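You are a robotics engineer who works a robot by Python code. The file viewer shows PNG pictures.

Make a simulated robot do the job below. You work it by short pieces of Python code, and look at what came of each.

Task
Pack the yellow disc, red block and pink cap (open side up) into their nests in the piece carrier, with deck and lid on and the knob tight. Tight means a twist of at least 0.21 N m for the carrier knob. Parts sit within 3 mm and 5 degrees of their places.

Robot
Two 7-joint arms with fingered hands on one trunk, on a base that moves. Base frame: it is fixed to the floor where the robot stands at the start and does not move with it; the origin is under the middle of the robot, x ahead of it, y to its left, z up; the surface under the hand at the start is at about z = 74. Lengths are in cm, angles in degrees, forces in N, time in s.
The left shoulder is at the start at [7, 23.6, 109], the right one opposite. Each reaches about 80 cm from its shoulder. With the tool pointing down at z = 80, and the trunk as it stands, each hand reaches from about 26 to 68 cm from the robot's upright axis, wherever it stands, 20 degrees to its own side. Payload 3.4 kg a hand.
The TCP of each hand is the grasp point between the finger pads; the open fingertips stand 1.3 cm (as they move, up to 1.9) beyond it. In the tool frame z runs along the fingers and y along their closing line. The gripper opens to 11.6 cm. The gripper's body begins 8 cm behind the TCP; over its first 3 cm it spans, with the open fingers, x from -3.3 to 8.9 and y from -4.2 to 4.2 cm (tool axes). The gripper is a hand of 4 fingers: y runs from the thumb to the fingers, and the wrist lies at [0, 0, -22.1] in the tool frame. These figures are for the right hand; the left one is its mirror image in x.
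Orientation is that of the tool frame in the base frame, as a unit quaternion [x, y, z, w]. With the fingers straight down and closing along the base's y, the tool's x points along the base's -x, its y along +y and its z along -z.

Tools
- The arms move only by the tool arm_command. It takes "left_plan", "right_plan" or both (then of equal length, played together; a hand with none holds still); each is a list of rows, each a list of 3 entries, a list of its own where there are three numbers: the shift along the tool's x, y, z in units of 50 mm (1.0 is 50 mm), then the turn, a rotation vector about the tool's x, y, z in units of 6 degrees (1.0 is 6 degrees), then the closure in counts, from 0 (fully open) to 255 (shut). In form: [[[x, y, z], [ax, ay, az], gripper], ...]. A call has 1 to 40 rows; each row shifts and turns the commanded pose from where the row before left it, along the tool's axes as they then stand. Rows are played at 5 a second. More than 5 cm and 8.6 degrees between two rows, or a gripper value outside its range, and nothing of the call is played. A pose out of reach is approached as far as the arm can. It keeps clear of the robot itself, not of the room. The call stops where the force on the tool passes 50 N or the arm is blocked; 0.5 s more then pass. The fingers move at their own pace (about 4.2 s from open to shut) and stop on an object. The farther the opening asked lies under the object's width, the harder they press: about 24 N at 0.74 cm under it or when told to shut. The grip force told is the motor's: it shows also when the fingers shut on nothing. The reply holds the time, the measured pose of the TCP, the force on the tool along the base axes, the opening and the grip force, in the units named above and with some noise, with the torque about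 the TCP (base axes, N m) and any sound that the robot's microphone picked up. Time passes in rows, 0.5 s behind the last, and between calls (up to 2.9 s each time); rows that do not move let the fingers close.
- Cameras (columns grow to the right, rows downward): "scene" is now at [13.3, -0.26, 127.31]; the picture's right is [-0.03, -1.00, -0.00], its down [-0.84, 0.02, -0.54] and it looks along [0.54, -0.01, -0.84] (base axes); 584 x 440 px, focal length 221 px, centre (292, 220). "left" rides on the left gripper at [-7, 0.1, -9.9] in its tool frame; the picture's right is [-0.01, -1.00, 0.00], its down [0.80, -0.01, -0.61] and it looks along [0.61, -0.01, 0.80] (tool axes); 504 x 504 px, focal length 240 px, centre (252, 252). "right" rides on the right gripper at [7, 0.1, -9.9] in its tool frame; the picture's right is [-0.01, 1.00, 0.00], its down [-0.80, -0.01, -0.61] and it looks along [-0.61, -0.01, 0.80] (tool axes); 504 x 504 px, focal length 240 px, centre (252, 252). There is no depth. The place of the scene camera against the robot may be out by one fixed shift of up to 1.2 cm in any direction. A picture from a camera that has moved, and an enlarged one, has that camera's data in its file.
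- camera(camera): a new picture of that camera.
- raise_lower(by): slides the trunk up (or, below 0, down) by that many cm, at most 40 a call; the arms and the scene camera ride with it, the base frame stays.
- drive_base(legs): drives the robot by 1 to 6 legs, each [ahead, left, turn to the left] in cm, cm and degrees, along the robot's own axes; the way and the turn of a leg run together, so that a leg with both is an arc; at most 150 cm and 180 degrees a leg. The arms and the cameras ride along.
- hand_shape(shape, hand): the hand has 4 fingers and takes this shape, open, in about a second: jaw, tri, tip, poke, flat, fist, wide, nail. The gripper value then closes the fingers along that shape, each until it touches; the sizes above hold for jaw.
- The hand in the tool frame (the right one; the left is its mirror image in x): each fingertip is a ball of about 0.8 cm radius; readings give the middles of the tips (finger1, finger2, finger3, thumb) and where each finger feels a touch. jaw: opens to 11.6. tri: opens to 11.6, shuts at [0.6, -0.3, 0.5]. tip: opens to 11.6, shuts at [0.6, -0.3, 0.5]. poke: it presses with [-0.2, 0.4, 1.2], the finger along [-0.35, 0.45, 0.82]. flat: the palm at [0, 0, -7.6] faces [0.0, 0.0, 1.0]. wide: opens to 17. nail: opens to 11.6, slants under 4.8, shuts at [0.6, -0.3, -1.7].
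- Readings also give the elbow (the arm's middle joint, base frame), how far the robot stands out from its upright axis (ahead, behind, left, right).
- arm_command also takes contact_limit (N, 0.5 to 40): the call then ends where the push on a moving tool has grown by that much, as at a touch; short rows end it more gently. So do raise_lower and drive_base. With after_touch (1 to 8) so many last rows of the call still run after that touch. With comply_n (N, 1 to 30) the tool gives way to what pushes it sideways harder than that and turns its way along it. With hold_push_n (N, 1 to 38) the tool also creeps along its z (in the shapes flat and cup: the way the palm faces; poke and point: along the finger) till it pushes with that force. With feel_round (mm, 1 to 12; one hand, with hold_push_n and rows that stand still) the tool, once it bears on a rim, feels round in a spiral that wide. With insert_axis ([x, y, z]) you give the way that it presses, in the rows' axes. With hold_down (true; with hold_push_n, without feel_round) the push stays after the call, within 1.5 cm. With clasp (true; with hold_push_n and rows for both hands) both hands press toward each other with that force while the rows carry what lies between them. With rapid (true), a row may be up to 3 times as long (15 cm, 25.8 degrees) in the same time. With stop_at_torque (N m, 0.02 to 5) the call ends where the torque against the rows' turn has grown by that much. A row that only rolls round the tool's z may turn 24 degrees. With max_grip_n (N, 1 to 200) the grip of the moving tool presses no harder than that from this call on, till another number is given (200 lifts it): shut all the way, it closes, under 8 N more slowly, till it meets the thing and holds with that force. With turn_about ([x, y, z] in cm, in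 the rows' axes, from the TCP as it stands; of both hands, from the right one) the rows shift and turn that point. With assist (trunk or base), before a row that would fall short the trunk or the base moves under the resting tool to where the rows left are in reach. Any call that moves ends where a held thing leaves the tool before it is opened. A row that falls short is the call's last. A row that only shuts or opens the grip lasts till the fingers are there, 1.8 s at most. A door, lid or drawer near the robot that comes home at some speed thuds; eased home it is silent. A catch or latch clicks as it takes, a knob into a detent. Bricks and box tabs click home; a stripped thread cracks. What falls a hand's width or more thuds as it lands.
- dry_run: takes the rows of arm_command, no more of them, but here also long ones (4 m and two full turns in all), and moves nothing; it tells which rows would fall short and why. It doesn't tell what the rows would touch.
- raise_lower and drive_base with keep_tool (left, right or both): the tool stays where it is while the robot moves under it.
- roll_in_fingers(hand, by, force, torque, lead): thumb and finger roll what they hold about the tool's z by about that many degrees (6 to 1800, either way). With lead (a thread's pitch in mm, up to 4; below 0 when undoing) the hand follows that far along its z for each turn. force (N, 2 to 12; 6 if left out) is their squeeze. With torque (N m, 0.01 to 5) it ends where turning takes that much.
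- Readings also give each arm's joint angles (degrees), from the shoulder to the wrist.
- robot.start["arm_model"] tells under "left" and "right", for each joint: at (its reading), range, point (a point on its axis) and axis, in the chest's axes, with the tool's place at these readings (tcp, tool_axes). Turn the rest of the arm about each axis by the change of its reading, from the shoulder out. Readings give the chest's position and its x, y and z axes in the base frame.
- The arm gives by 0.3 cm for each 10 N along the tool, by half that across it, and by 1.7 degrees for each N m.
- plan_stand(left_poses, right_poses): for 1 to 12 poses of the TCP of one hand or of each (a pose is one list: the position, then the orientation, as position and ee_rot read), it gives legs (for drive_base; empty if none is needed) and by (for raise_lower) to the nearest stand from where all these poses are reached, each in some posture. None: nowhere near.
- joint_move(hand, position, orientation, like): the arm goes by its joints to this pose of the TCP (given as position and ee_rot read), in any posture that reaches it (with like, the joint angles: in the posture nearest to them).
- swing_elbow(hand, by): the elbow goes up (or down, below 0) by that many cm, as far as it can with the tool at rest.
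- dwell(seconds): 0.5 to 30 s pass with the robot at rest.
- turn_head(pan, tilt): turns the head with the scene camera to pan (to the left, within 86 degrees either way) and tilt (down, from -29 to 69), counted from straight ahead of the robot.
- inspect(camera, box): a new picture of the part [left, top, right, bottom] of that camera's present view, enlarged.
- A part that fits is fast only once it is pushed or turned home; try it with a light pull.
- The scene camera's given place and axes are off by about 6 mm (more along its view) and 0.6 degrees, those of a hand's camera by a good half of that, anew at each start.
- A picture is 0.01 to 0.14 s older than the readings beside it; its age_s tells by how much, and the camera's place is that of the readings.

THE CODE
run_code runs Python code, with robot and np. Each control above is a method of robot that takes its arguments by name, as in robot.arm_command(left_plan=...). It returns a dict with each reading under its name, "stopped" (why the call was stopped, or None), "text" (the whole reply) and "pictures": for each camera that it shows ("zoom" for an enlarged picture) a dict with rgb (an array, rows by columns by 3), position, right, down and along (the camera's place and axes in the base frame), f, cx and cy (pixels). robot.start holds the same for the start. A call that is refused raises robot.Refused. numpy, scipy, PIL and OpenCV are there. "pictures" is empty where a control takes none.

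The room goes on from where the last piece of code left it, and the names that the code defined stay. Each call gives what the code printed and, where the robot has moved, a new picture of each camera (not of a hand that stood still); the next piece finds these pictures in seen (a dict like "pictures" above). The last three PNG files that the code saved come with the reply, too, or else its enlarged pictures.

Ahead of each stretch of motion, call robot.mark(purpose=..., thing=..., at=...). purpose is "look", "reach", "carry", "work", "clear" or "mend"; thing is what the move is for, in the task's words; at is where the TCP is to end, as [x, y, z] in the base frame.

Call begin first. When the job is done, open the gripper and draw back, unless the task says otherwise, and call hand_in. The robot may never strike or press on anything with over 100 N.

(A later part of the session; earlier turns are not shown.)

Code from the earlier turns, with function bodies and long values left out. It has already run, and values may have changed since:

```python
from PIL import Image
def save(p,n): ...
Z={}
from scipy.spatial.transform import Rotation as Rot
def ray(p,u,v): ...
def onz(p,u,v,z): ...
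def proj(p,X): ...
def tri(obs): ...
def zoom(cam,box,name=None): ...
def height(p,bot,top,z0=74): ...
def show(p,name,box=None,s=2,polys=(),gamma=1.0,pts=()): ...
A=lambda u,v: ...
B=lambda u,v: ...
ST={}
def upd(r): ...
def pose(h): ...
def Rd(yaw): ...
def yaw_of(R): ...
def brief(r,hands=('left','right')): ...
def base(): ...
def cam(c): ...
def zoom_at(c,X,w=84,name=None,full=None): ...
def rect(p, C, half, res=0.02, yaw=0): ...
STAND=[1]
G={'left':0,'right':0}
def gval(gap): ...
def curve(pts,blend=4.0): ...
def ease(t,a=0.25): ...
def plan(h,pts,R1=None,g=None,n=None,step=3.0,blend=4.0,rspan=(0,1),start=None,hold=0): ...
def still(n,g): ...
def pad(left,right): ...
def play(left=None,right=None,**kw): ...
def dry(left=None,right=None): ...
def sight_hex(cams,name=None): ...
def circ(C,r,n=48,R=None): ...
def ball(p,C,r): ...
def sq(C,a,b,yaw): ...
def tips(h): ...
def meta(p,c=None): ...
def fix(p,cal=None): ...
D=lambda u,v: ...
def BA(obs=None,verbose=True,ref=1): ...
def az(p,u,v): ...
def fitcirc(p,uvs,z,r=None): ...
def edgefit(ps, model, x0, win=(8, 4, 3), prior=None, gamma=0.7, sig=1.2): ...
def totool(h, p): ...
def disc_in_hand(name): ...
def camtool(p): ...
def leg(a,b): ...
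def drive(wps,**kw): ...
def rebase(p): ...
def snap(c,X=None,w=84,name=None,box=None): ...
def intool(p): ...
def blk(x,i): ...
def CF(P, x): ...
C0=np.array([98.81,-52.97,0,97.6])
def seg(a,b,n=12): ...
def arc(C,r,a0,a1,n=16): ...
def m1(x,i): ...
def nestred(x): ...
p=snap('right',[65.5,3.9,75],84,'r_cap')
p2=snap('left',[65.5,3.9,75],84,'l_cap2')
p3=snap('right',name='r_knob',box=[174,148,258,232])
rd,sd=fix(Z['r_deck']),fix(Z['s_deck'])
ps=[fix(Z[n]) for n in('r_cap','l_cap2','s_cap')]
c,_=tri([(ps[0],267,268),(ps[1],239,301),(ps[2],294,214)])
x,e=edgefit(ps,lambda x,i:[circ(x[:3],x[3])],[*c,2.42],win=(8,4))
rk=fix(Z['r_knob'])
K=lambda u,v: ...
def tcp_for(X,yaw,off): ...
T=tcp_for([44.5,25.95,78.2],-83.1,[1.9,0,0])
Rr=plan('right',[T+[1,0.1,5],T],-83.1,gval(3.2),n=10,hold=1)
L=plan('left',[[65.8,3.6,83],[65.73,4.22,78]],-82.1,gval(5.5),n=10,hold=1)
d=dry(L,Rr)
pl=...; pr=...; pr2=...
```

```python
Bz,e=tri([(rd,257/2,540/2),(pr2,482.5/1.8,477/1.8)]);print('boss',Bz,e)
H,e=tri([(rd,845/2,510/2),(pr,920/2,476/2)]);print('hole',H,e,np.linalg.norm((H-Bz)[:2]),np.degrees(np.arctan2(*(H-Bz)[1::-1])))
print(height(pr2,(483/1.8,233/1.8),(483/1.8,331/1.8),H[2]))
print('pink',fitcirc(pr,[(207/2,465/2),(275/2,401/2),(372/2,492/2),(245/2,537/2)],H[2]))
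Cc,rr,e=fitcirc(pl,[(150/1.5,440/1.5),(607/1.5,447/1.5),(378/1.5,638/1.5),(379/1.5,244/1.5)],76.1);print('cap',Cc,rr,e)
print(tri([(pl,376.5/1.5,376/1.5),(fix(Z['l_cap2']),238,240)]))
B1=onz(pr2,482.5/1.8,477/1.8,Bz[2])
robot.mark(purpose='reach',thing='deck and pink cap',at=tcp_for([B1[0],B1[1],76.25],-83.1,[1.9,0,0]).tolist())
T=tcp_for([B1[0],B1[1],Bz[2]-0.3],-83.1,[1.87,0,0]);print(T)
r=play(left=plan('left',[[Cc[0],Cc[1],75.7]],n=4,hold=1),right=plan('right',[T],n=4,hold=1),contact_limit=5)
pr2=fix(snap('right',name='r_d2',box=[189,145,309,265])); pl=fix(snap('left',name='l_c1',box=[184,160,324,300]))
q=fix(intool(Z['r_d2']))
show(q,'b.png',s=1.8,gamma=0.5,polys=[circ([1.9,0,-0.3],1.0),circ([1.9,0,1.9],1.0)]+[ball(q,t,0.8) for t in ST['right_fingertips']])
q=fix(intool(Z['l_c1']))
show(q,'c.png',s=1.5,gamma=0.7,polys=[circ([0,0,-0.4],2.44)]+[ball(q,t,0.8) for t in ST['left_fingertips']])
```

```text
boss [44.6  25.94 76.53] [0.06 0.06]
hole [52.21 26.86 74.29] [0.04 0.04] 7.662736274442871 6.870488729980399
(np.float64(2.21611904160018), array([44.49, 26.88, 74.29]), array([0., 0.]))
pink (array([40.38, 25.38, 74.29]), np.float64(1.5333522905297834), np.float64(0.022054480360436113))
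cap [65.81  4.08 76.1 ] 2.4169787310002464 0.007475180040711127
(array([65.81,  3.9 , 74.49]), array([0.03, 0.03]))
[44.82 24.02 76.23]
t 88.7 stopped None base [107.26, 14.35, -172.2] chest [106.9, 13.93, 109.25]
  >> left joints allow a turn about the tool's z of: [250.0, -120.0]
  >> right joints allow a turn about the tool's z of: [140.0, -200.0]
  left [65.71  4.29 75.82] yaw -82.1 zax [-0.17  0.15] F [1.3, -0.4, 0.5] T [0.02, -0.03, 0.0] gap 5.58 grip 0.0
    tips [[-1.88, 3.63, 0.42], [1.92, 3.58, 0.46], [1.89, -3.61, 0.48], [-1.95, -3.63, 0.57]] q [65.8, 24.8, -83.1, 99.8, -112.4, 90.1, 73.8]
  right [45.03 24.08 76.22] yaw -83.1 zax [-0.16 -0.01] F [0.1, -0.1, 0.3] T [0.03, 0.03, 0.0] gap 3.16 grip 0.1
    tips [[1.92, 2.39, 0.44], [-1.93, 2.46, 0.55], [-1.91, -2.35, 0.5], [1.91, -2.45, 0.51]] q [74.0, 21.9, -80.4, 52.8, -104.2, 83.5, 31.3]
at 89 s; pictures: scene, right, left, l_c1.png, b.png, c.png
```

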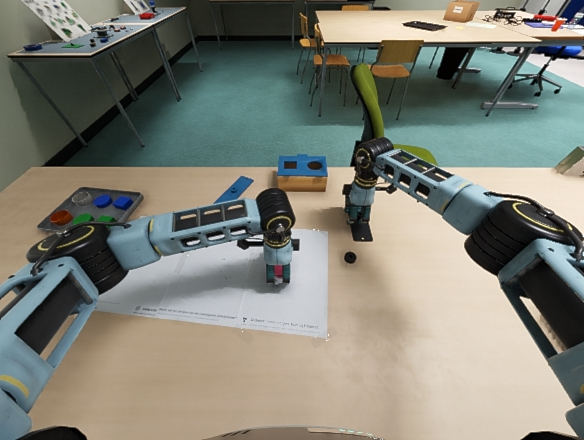

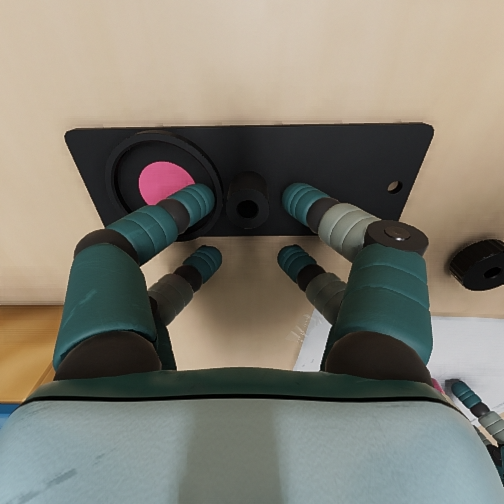

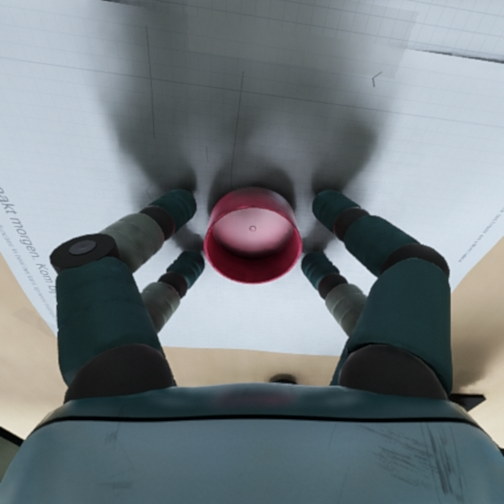

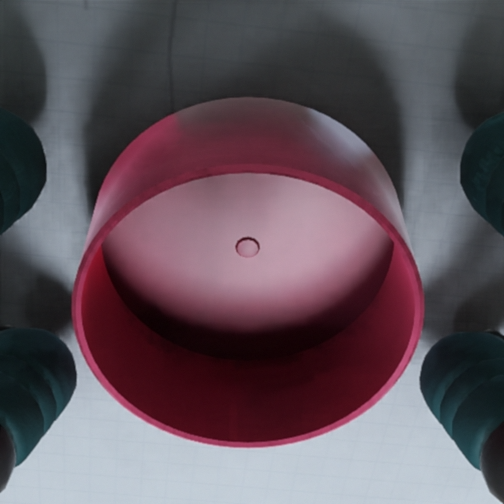

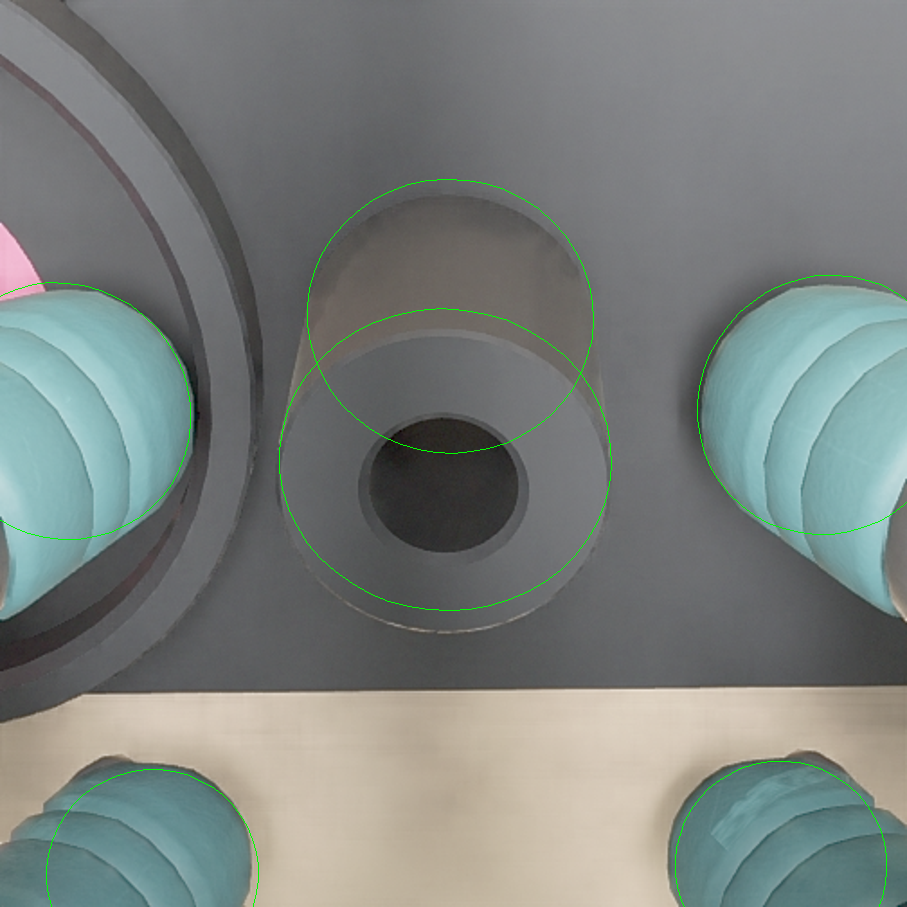

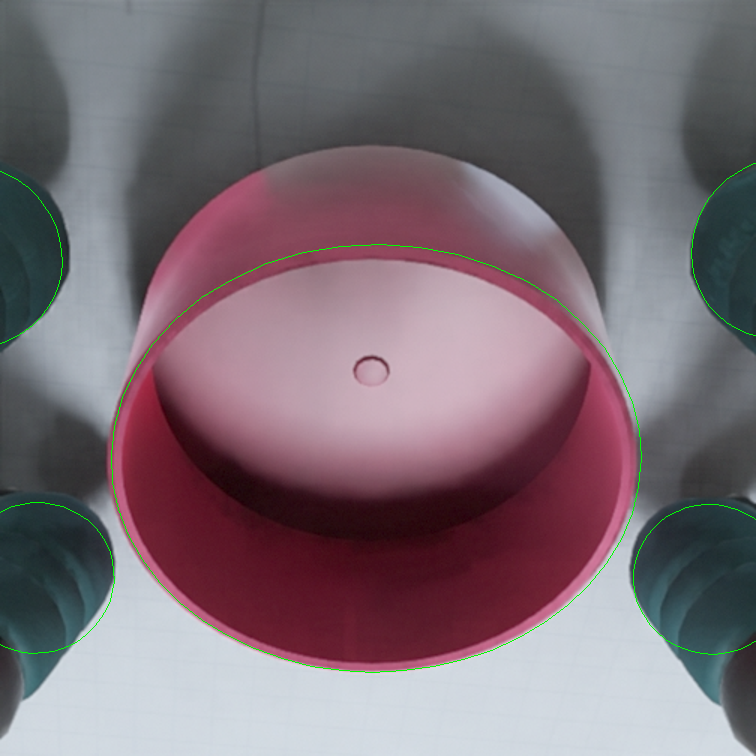

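```python
def trow(d=(0,0,0),a=(0,0,0),g=0): return [[d[0]/5,d[1]/5,d[2]/5],[a[0]/6,a[1]/6,a[2]/6],float(g)]
r=play(left=still(7,gval(2.85)),right=[trow((-0.09,0,0),g=G['right'])]+still(1,G['right'])+still(6,gval(1.0)),max_grip_n=12)
a1=snap('right',name='r_d3',box=[55,10,445,400]);b1=snap('right',name='r_d4',box=[189,145,309,265]);c1=snap('left',name='l_c2',box=[184,160,324,300])
r=play(left=plan('left',[pose('left')[0]+[0,0,2]],n=4,hold=2),right=plan('right',[pose('right')[0]+[0,0,2]],n=4,hold=2))
a2=snap('right',name='r_d5',box=[55,10,445,400]);b2=snap('right',name='r_d6',box=[189,145,309,265]);c2=snap('left',name='l_c3',box=[184,160,324,300])
def side(ps,name,gamma=0.6): Image.fromarray((255*(np.hstack([p['rgb'] for p in ps])/255.)**gamma).astype('uint8')).save(name)
side([a1,a2],'a.png');side([b1,b2],'b.png');side([c1,c2],'c.png')
```

```text
t 92.3 stopped None base [107.26, 14.35, -172.2] chest [106.94, 13.93, 109.25]
  >> left joints allow a turn about the tool's z of: [250.0, -120.0]
  >> right joints allow a turn about the tool's z of: [140.0, -200.0]
  left [65.72  4.28 75.83] yaw -82.1 zax [-0.17  0.15] F [-0.2, -0.7, 0.0] T [0.01, -0.01, -0.01] gap 3.18 grip 10.6
    tips [[-1.89, 2.31, 0.38], [1.91, 2.27, 0.38], [1.89, -2.18, 0.44], [-1.89, -2.29, 0.46]] q [65.8, 24.8, -83.1, 99.8, -112.4, 90.1, 73.8]
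     left_mean force [-0.06, 0.01, 0.1]
     left_touch [[-1.52, 1.95, 0.32], [1.63, 1.78, 0.35], [1.56, -1.79, 0.41], [-1.6, -1.76, 0.43]]
  right [44.91 23.92 76.27] yaw -83.2 zax [-0.49  0.13] F [-0.1, 0.8, 1.8] T [0.06, 0.09, 0.01] gap 1.45 grip 12.1
    tips [[1.86, 1.69, 0.33], [-1.85, 0.59, 0.13], [-1.92, -0.44, 0.13], [1.94, -1.48, 0.41]] q [74.1, 21.7, -80.4, 52.5, -104.3, 83.4, 31.4]
     right_mean force [0.04, -0.02, 1.63]
     right_touch [[2.09, 1.19, 0.37], None, None, [1.89, -1.35, 1.12]]
t 94.0 stopped None base [107.26, 14.35, -172.2] chest [106.89, 13.94, 109.25]
  >> left joints allow a turn about the tool's z of: [250.0, -110.0]
  >> right joints allow a turn about the tool's z of: [140.0, -200.0]
  left [65.77  4.16 77.8 ] yaw -82.1 zax [-0.17  0.15] F [-0.3, -0.8, 0.6] T [0.01, -0.01, 0.01] gap 3.18 grip 10.1
    tips [[-1.89, 2.31, 0.38], [1.91, 2.27, 0.38], [1.89, -2.18, 0.44], [-1.89, -2.29, 0.46]] q [67.5, 25.1, -81.6, 101.2, -110.5, 92.3, 74.3]
     left_mean force [0.08, 0.39, -0.08]
     left_touch [[-1.5, 1.86, 0.38], [1.65, 1.83, 0.37], [1.5, -1.81, 0.37], [-1.58, -1.85, 0.44]]
  right [44.85 23.96 78.02] yaw -83.2 zax [-0.15 -0.17] F [0.3, -0.3, -0.2] T [-0.02, 0.0, 0.0] gap 1.29 grip 11.6
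    tips [[1.85, 1.54, 0.41], [-1.85, 0.59, 0.13], [-1.92, -0.44, 0.13], [1.86, -1.44, 0.51]] q [75.7, 22.6, -79.8, 54.6, -103.6, 85.7, 32.2]
     right_mean force [0.1, 0.02, -0.76]
     right_touch [[2.06, 1.11, 0.48], None, None, [1.91, -1.33, 0.89]]
at 94 s; pictures: scene, right, left, a.png, b.png, c.png
```

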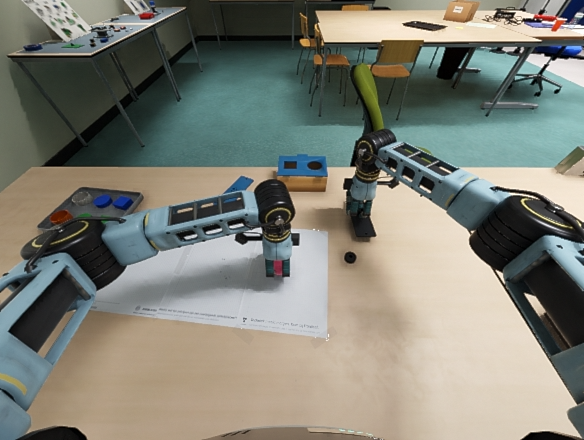

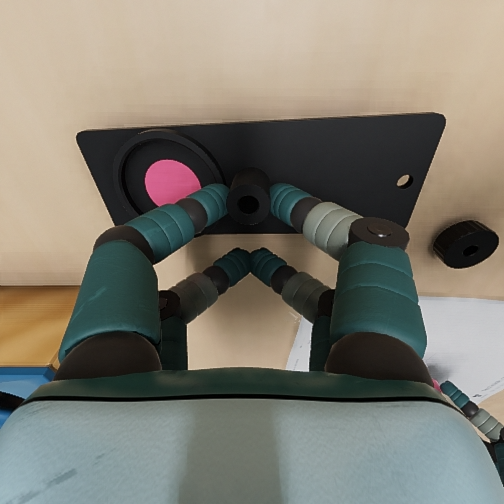

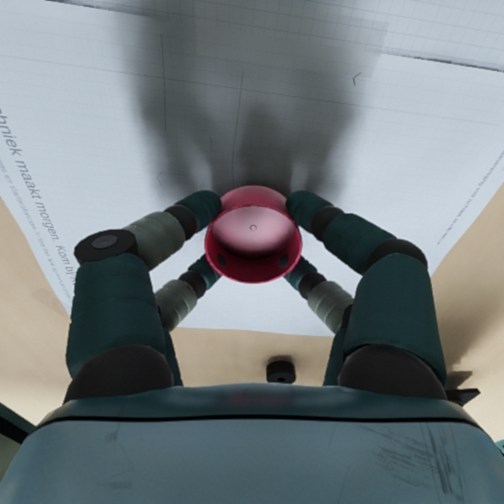

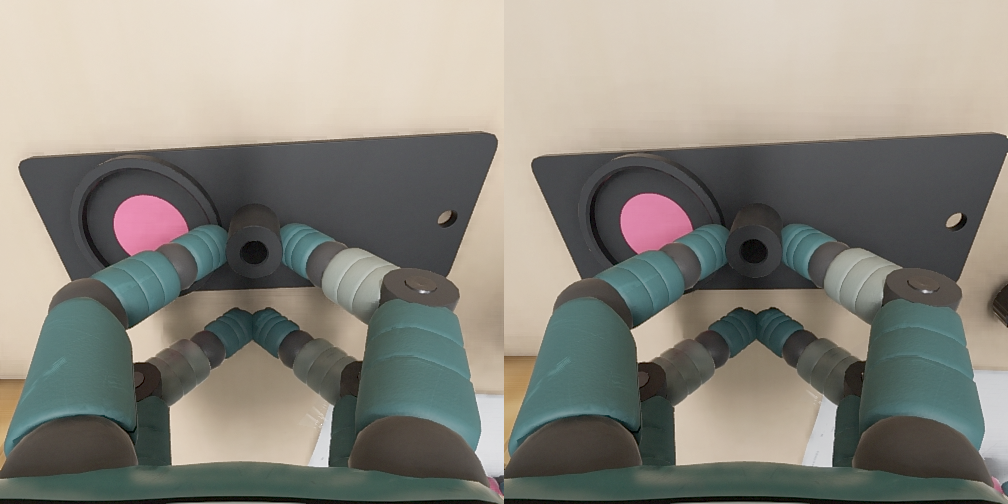

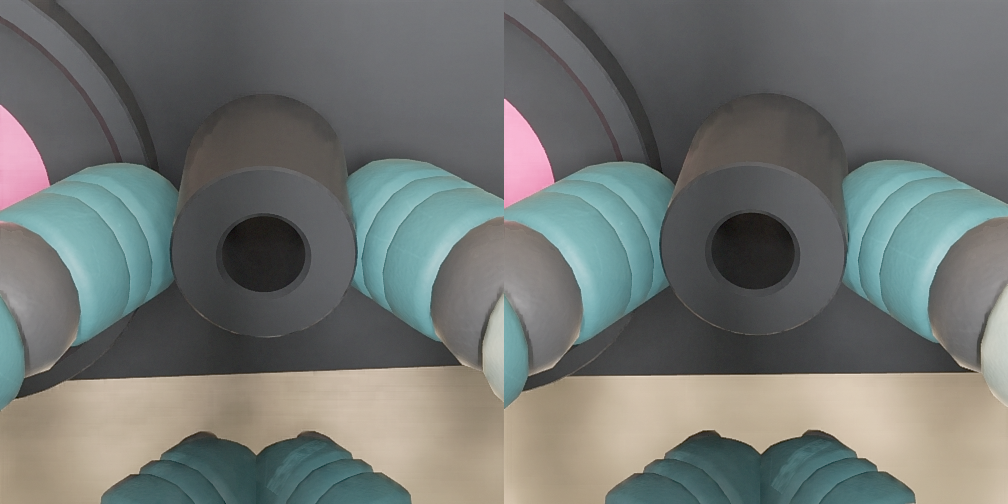

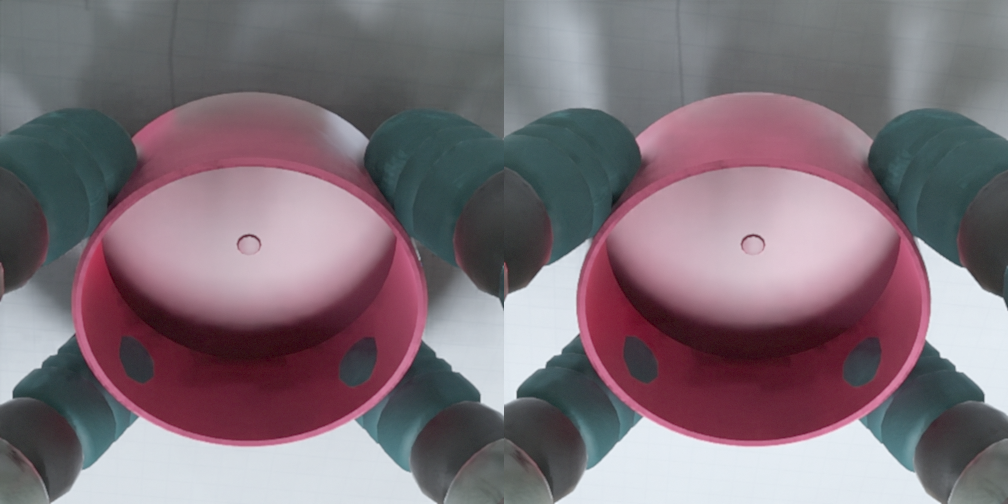

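```python
def deck_lines(d):
    xl,xr,w,hx,hr,px,prr,bz=d
    return [seg([-7.5,w,0],[-6,w,0],6),seg([-2,w,0],[7.5,w,0],24),seg([xl,-0.5,0],[xl,2.2,0],10),seg([xr,-0.5,0],[xr,2.2,0],10),
            seg([-1.8,-w,0],[1.8,-w,0],14),arc([hx,0,0],hr,100,260,10),arc([px,0,0],prr,10,230,24),arc([0,0,bz-0.05],0.45,190,350,12),arc([0,0,bz-0.05],0.45,10,170,12)]
def posed(L,x,Rb):
    R=Rot.from_rotvec(np.radians(x[3:6]))*Rb; return [x[:3]+R.apply(P) for P in L]
p1=fix(Z['r_d1'])
DK0=[-8.55,8.55,2.92,7.66,0.37,-4.25,1.53,2.22]
x,e=edgefit([p1],lambda x,i:posed(deck_lines(list(x[3:10])+[2.22]),np.r_[x[0],x[1],74.3,0,0,x[2]],Rot.identity()),[44.6,25.92,6.9]+DK0[:7],win=(5,3,2),gamma=0.5,sig=0.8)
print(x,e); DK=list(x[3:10])+[2.22]
Rb=Rot.from_matrix(np.array([[0,1,0],[1,0,0],[0,0,-1]]).T)
def deck_pose(names,x0,win=(12,7,4,2),out='a.png'):
    qs=[fix(intool(Z[n])) for n in names]
    x,e=edgefit(qs[:1],lambda x,i:posed(deck_lines(DK),x,Rb),x0,win=win,gamma=0.5,sig=0.8)
    x,e=edgefit(qs,lambda x,i:posed(deck_lines(DK),x,Rb),x,win=(5,3),gamma=0.5,sig=0.8)
    print('deck in tool',x,e)
    if out: show(qs[0],out,s=2,gamma=0.5,polys=posed(deck_lines(DK),x,Rb))
    return x
x3=deck_pose(['r_d3','r_d4'],[1.85,0.1,1.9,0,0,-2],out='b.png'); xD=deck_pose(['r_d5','r_d6'],x3+[0,0,0,-3,0,0])
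```

```text
[44.59 25.91  6.98 -8.57  8.57  3.01  7.55  0.25 -4.27  1.51] 0.25531634833901073
deck in tool [ 1.99  0.19  1.89 -0.43  0.85 -2.27] 0.41431635326579763
deck in tool [ 1.98  0.16  1.9  -3.82 -0.12 -2.53] 0.2598059948200431
at 94 s; pictures: b.png, a.png
```

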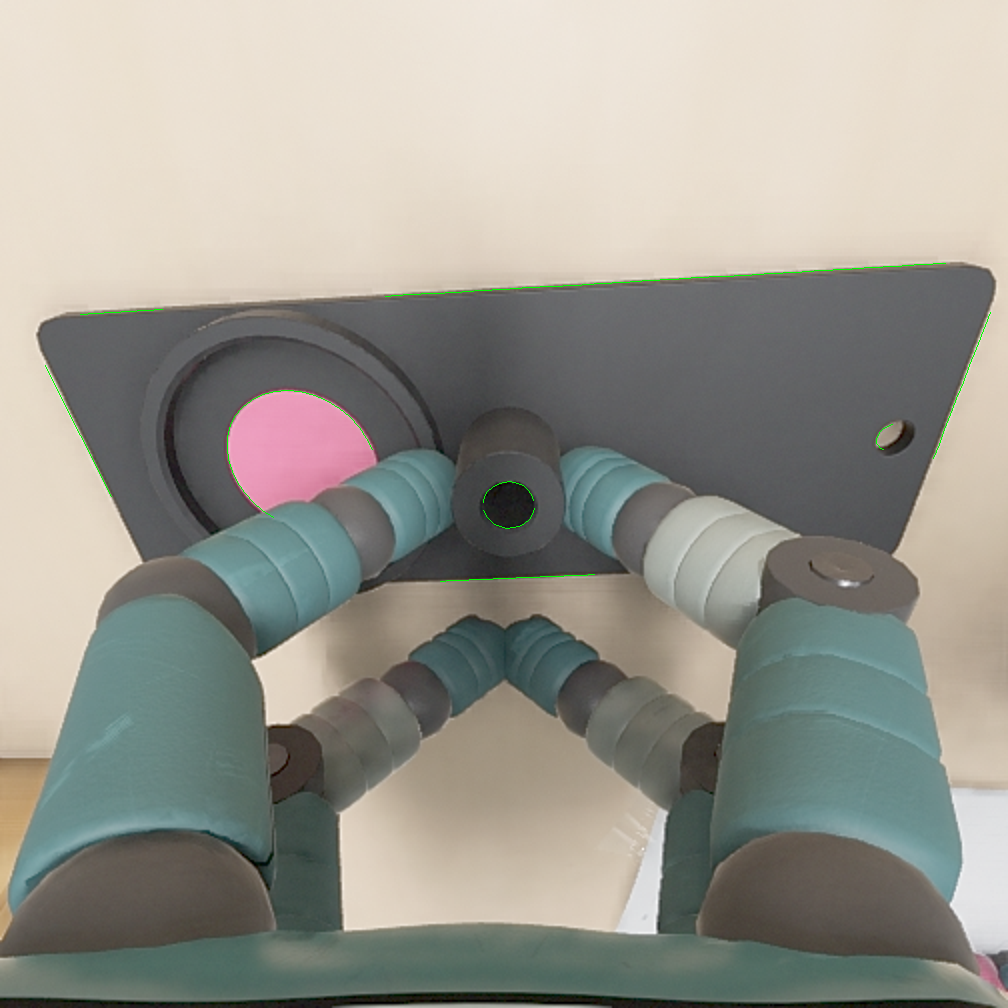

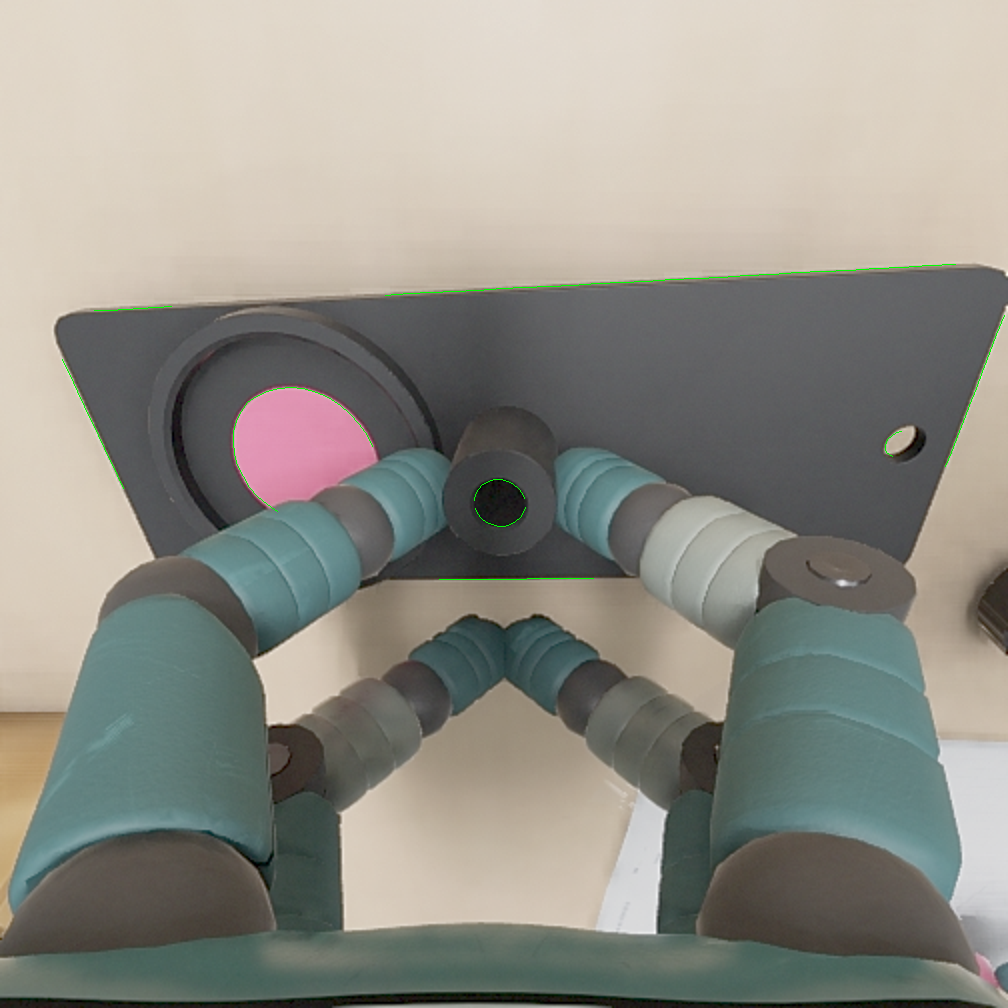

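```python
def rel(a,l,z):
    b=base(); return np.array([b[0],b[1],0])+Rot.from_euler('z',b[2],degrees=True).apply([a,l,z])
def hand_for(xo,Rb,Pw,yaw):
    Ro=Rot.from_rotvec(np.radians(xo[3:6]))*Rb; R=Rot.from_euler('z',yaw,degrees=True)*Ro.inv()
    return np.array(Pw,float)-R.apply(xo[:3]),R
T,RT=hand_for(xD,Rb,rel(46,-24,80.5),97.9)
print(T,yaw_of(RT))
robot.mark(purpose='carry',thing='deck and pink cap',at=[100.8,-52.7,79.6])
Rr=plan('right',[T],RT,n=18); L=plan('left',[pose('left')[0]+[0,-3,6],rel(42,18.5,87.5)],n=14)
d=dry(L,Rr)
if 'every row' in d['text']:
    r=play(L,Rr)
    snap('right',name='r_d7',box=[55,10,445,400]);b3=snap('right',name='r_d8',box=[189,145,309,265]);c3=snap('left',name='l_c4',box=[184,160,324,300])
    xD=deck_pose(['r_d7','r_d8'],xD); side([b2,b3],'b.png');side([c2,c3],'c.png')
```

```text
[60.41 32.03 82.4 ] 5.36928357293199
dry: every row is in reach
left fingertips at the last pose, as now bent (base frame): [[70.7, -11.2, 87.1], [70.2, -7.5, 87.1], [65.7, -8.1, 87.1], [66.1, -11.8, 87.1]]
right fingertips at the last pose, as now bent (base frame): [[58.5, 33.3, 82.0], [62.4, 32.7, 82.4], [62.5, 31.6, 82.5], [58.8, 30.2, 82.1]]
t 98.2 stopped None base [107.26, 14.35, -172.2] chest [106.9, 13.93, 109.42]
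  >> left joints allow a turn about the tool's z of: [230.0, -110.0]
  >> right joints allow a turn about the tool's z of: [210.0, -130.0]
  left [68.07 -9.56 87.49] yaw -82.1 zax [-0.17  0.15] F [0.9, 0.1, -1.0] T [0.01, -0.02, 0.01] gap 3.11 grip 7.9
    tips [[-1.89, 2.31, 0.38], [1.91, 2.27, 0.38], [1.89, -2.18, 0.44], [-1.84, -2.24, 0.51]] q [72.6, 52.0, -69.8, 117.5, -96.8, 100.2, 63.2]
     left_touch [[-1.48, 1.96, 0.4], [1.67, 1.8, 0.35], [1.46, -1.75, 0.36], [-1.6, -1.84, 0.44]]
  right [60.43 31.99 82.52] yaw 5.4 zax [ 0.52 -3.65] F [-0.4, -0.7, -0.6] T [0.0, 0.01, 0.0] gap 1.33 grip 10.6
    tips [[1.85, 1.54, 0.41], [-1.85, 0.59, 0.13], [-1.93, -0.6, 0.18], [1.89, -1.52, 0.54]] q [72.9, 62.8, -78.5, 112.7, -96.2, 86.7, -38.6]
     right_touch [[1.96, 1.15, 0.55], None, None, [1.89, -1.28, 0.85]]
deck in tool [ 1.98  0.17  1.92 -3.67 -0.67 -2.62] 0.2778272654980911
at 98 s; pictures: scene, right, left, a.png, b.png, c.png
```

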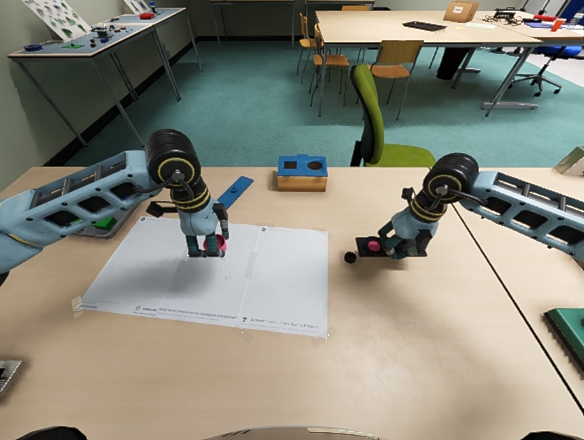

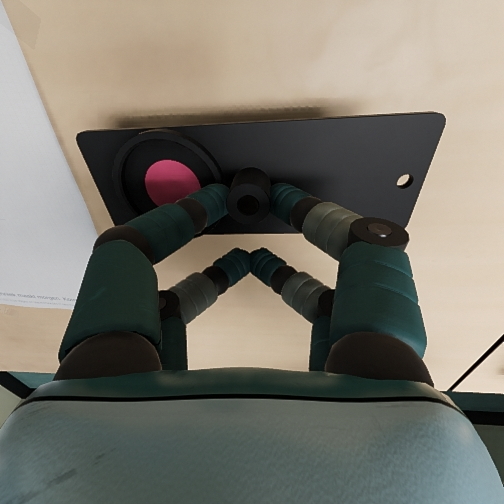

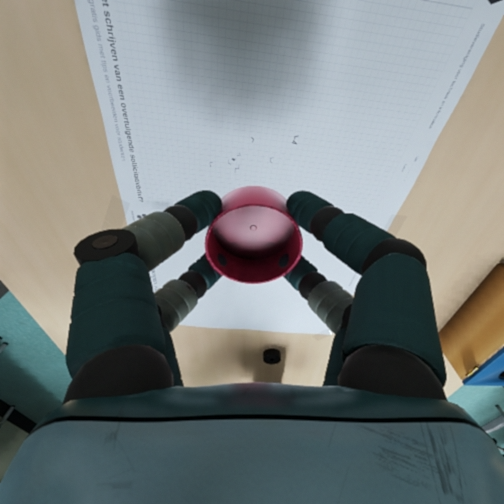

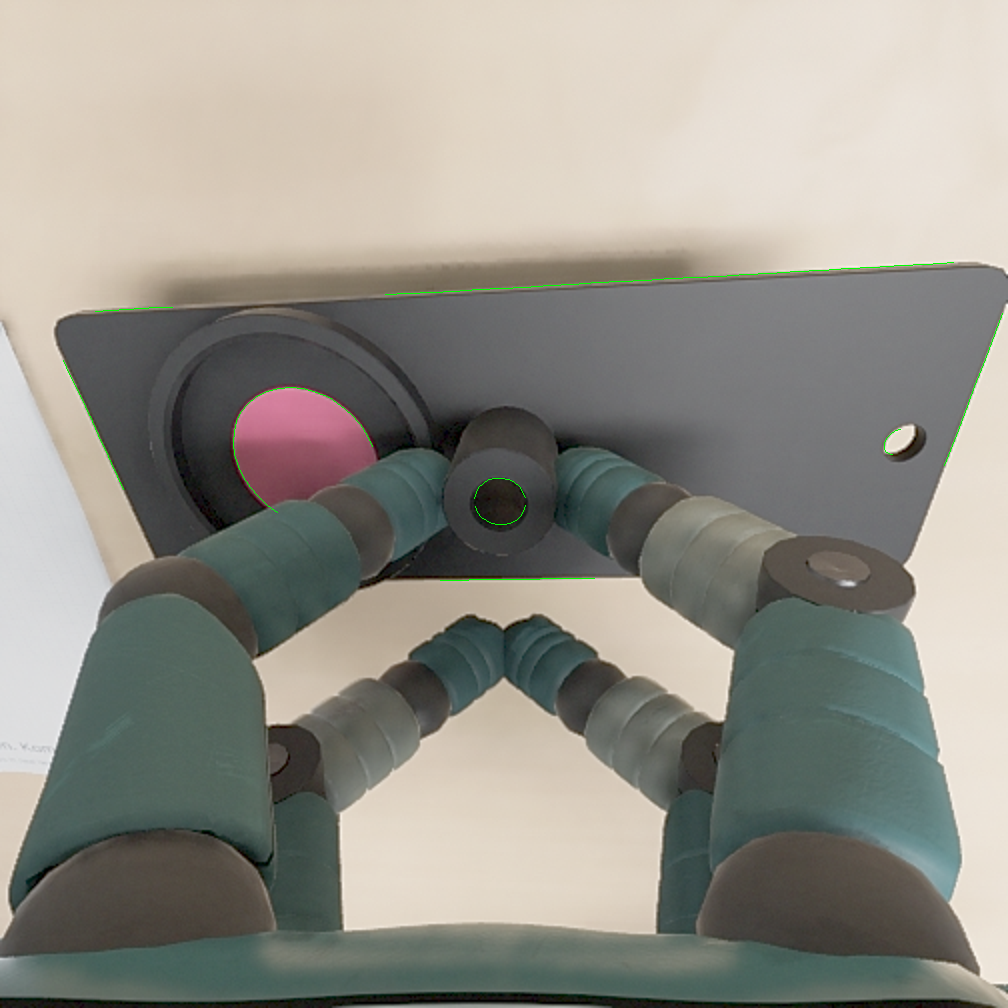

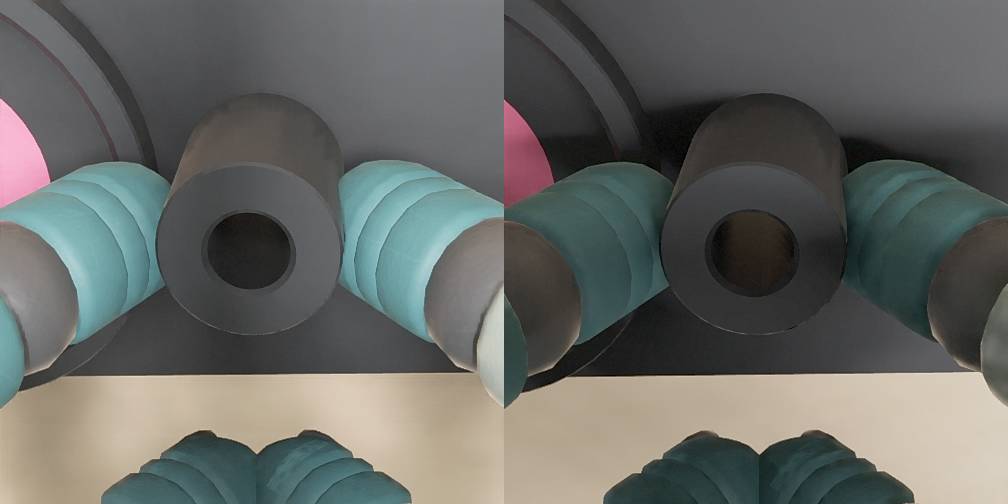

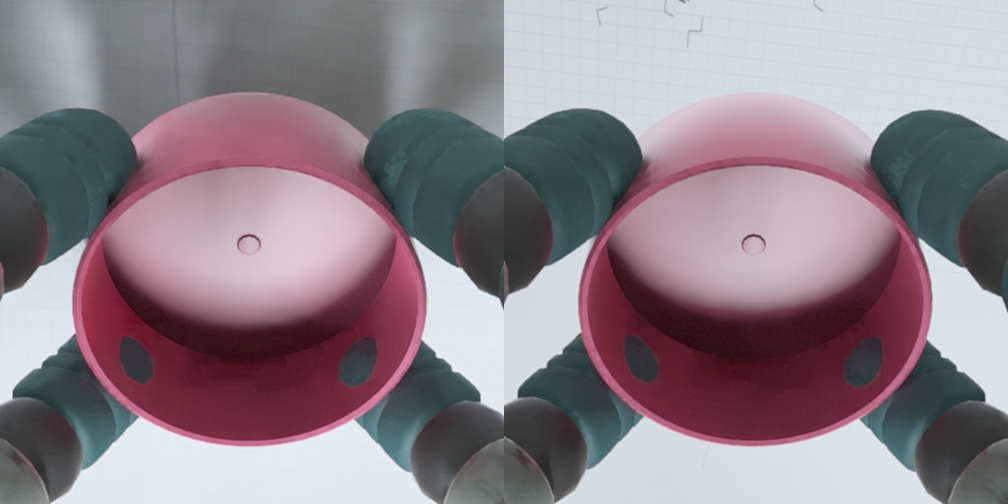

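```python
r=drive([[141.0,-48.0,187.5]])
STAND[0]=4
ps_=fix(snap('scene',[98.8,-53,77],84,'s_c3'));pl=fix(snap('left',[98.5,-51,80],100,'l_c5'))
def carr(x): return [CF(sq([0.07,0,75.28],17.18,7.5,0),x)],[CF([0.05,0,83.3],x),CF([7.68,0.04,81.15],x)]
for p,n in((ps_,'a'),(pl,'b')): show(p,n+'.png',s=1.8,gamma=0.7,polys=carr(C0)[0],pts=carr(C0)[1])
```

```text
legs [[-25.1, 66.3, -0.3]]
t 101.9 stopped None base [140.68, -48.27, -172.4] chest [140.33, -48.54, 109.2]
  left [101.58 -71.91  87.44] yaw -82.3 zax [-0.1   0.24] F [0.6, 1.3, 0.5] T [0.01, 0.02, 0.01] gap 3.2 grip 11.9
    tips [[-1.89, 2.31, 0.38], [1.91, 2.16, 0.34], [1.89, -2.18, 0.44], [-1.93, -2.32, 0.43]] q [72.6, 51.9, -69.8, 117.4, -96.8, 100.2, 63.1]
     left_touch [[-1.45, 1.89, 0.39], [1.62, 1.75, 0.37], [1.55, -1.76, 0.43], [-1.71, -1.79, 0.37]]
  right [ 94.06 -30.16  82.65] yaw 5.2 zax [ 0.5  -3.42] F [0.5, -0.1, -1.0] T [0.03, 0.02, 0.04] gap 1.33 grip 10.6
    tips [[1.85, 1.54, 0.41], [-1.85, 0.59, 0.13], [-1.93, -0.6, 0.18], [1.89, -1.52, 0.54]] q [72.9, 62.7, -78.5, 112.5, -96.2, 86.7, -38.7]
     right_touch [[2.03, 1.09, 0.51], None, None, [2.03, -1.33, 0.88]]
at 102 s; pictures: scene, right, left, l_c5.png, a.png, b.png
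```

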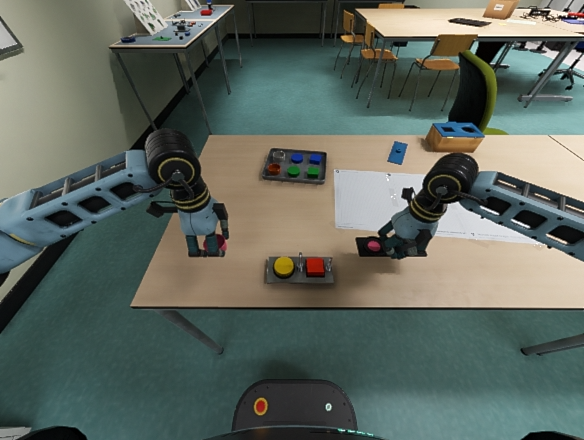

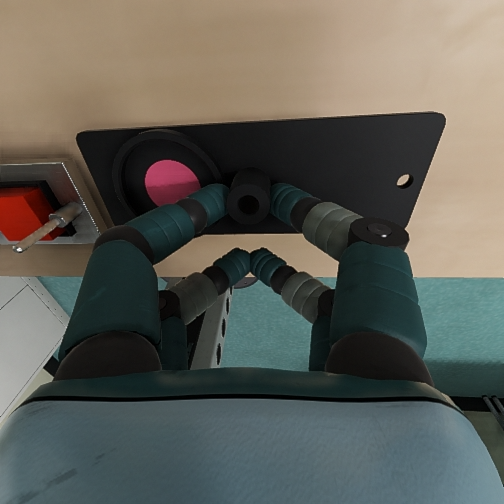

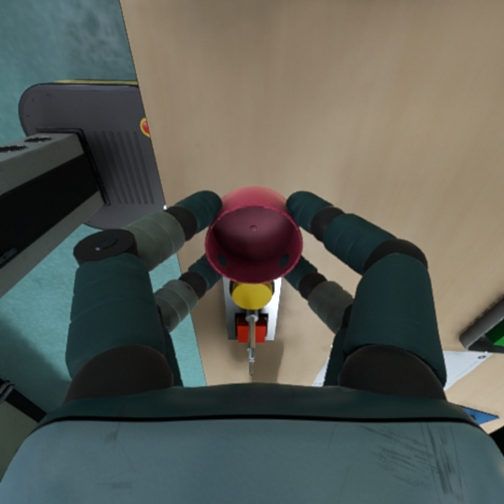

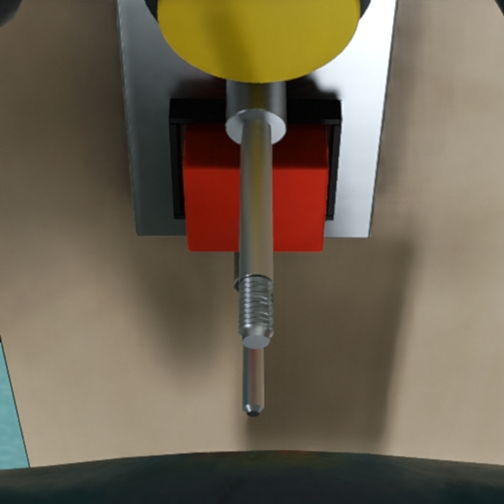

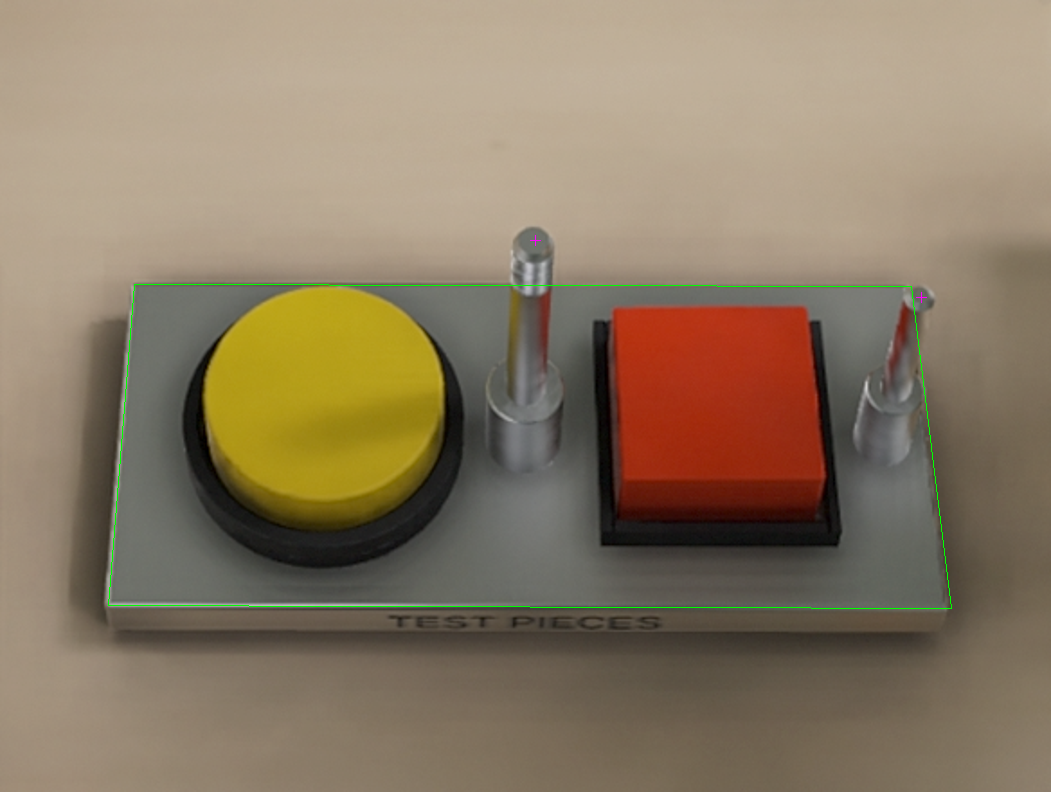

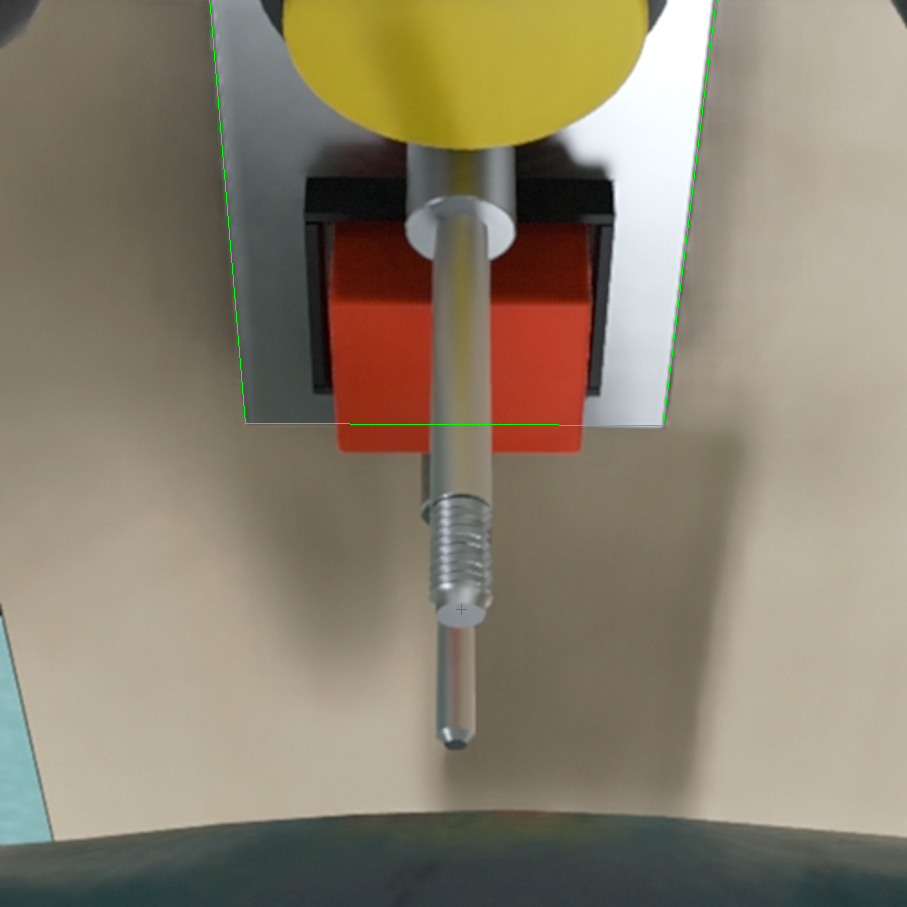

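```python
C0=np.array([98.80,-52.91,0,97.75])
xD=np.array([1.98,0.165,1.91,-3.75,-0.4,-2.57])
T,RT=hand_for(xD,Rb,[C0[0],C0[1],84.15],C0[3])
robot.mark(purpose='carry',thing='deck',at=(T-[0,0,6.4]).tolist())
P,R=pose('right')
Rr=plan('right',[[P[0]+2,P[1]-6,87.6],T+[-0.3,1,1.6],T],RT,n=16,blend=3,hold=2)
d=dry(None,Rr)
if 'every row' in d['text']:
    r=play(None,Rr)
    snap('right',name='r_d7',box=[55,10,445,400]);snap('right',name='r_d8',box=[189,145,309,265])
    xD=deck_pose(['r_d7','r_d8'],xD,out=None)
    pr=fix(snap('right',name='r_e1',box=[130,40,400,310]));ps_=fix(snap('scene',[98.8,-53,80],100,'s_c3'));pl=fix(snap('left',[98.5,-53,80],120,'l_c5'))
    def carr(x): return [CF(sq([0,0,75.28],17.18,7.5,0),x)],[CF([0,0,83.3],x),CF([7.63,0,81.15],x)]
    for p,n in((pr,'a'),(ps_,'b'),(pl,'c')): show(p,n+'.png',s=1.8,gamma=0.6,polys=carr(C0)[0],pts=carr(C0)[1])
```

```text
dry: every row is in reach
right fingertips at the last pose, as now bent (base frame): [[98.8, -51.3, 85.5], [102.7, -52.0, 85.9], [102.8, -53.2, 85.9], [99.2, -54.4, 85.6]]
t 105.6 stopped None base [140.66, -48.24, -172.4] chest [140.34, -48.45, 109.3]
  >> right joints allow a turn about the tool's z of: [180.0, -160.0]
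  right [100.87 -52.82  85.96] yaw 5.0 zax [ 0.17 -3.89] F [0.5, 0.0, -0.4] T [0.01, -0.01, -0.01] gap 1.33 grip 10.5
    tips [[1.85, 1.54, 0.41], [-1.85, 0.59, 0.13], [-1.93, -0.6, 0.18], [1.89, -1.52, 0.54]] q [78.5, 23.4, -80.3, 107.3, -98.7, 93.9, -5.2]
     right_mean force [-0.31, 0.02, -1.31]
     right_touch [[1.94, 1.1, 0.5], None, None, [1.97, -1.26, 0.92]]
deck in tool [ 1.97  0.16  1.9  -3.8  -0.35 -2.6 ] 0.2846551698697087
at 106 s; pictures: scene, right, a.png, b.png, c.png
```

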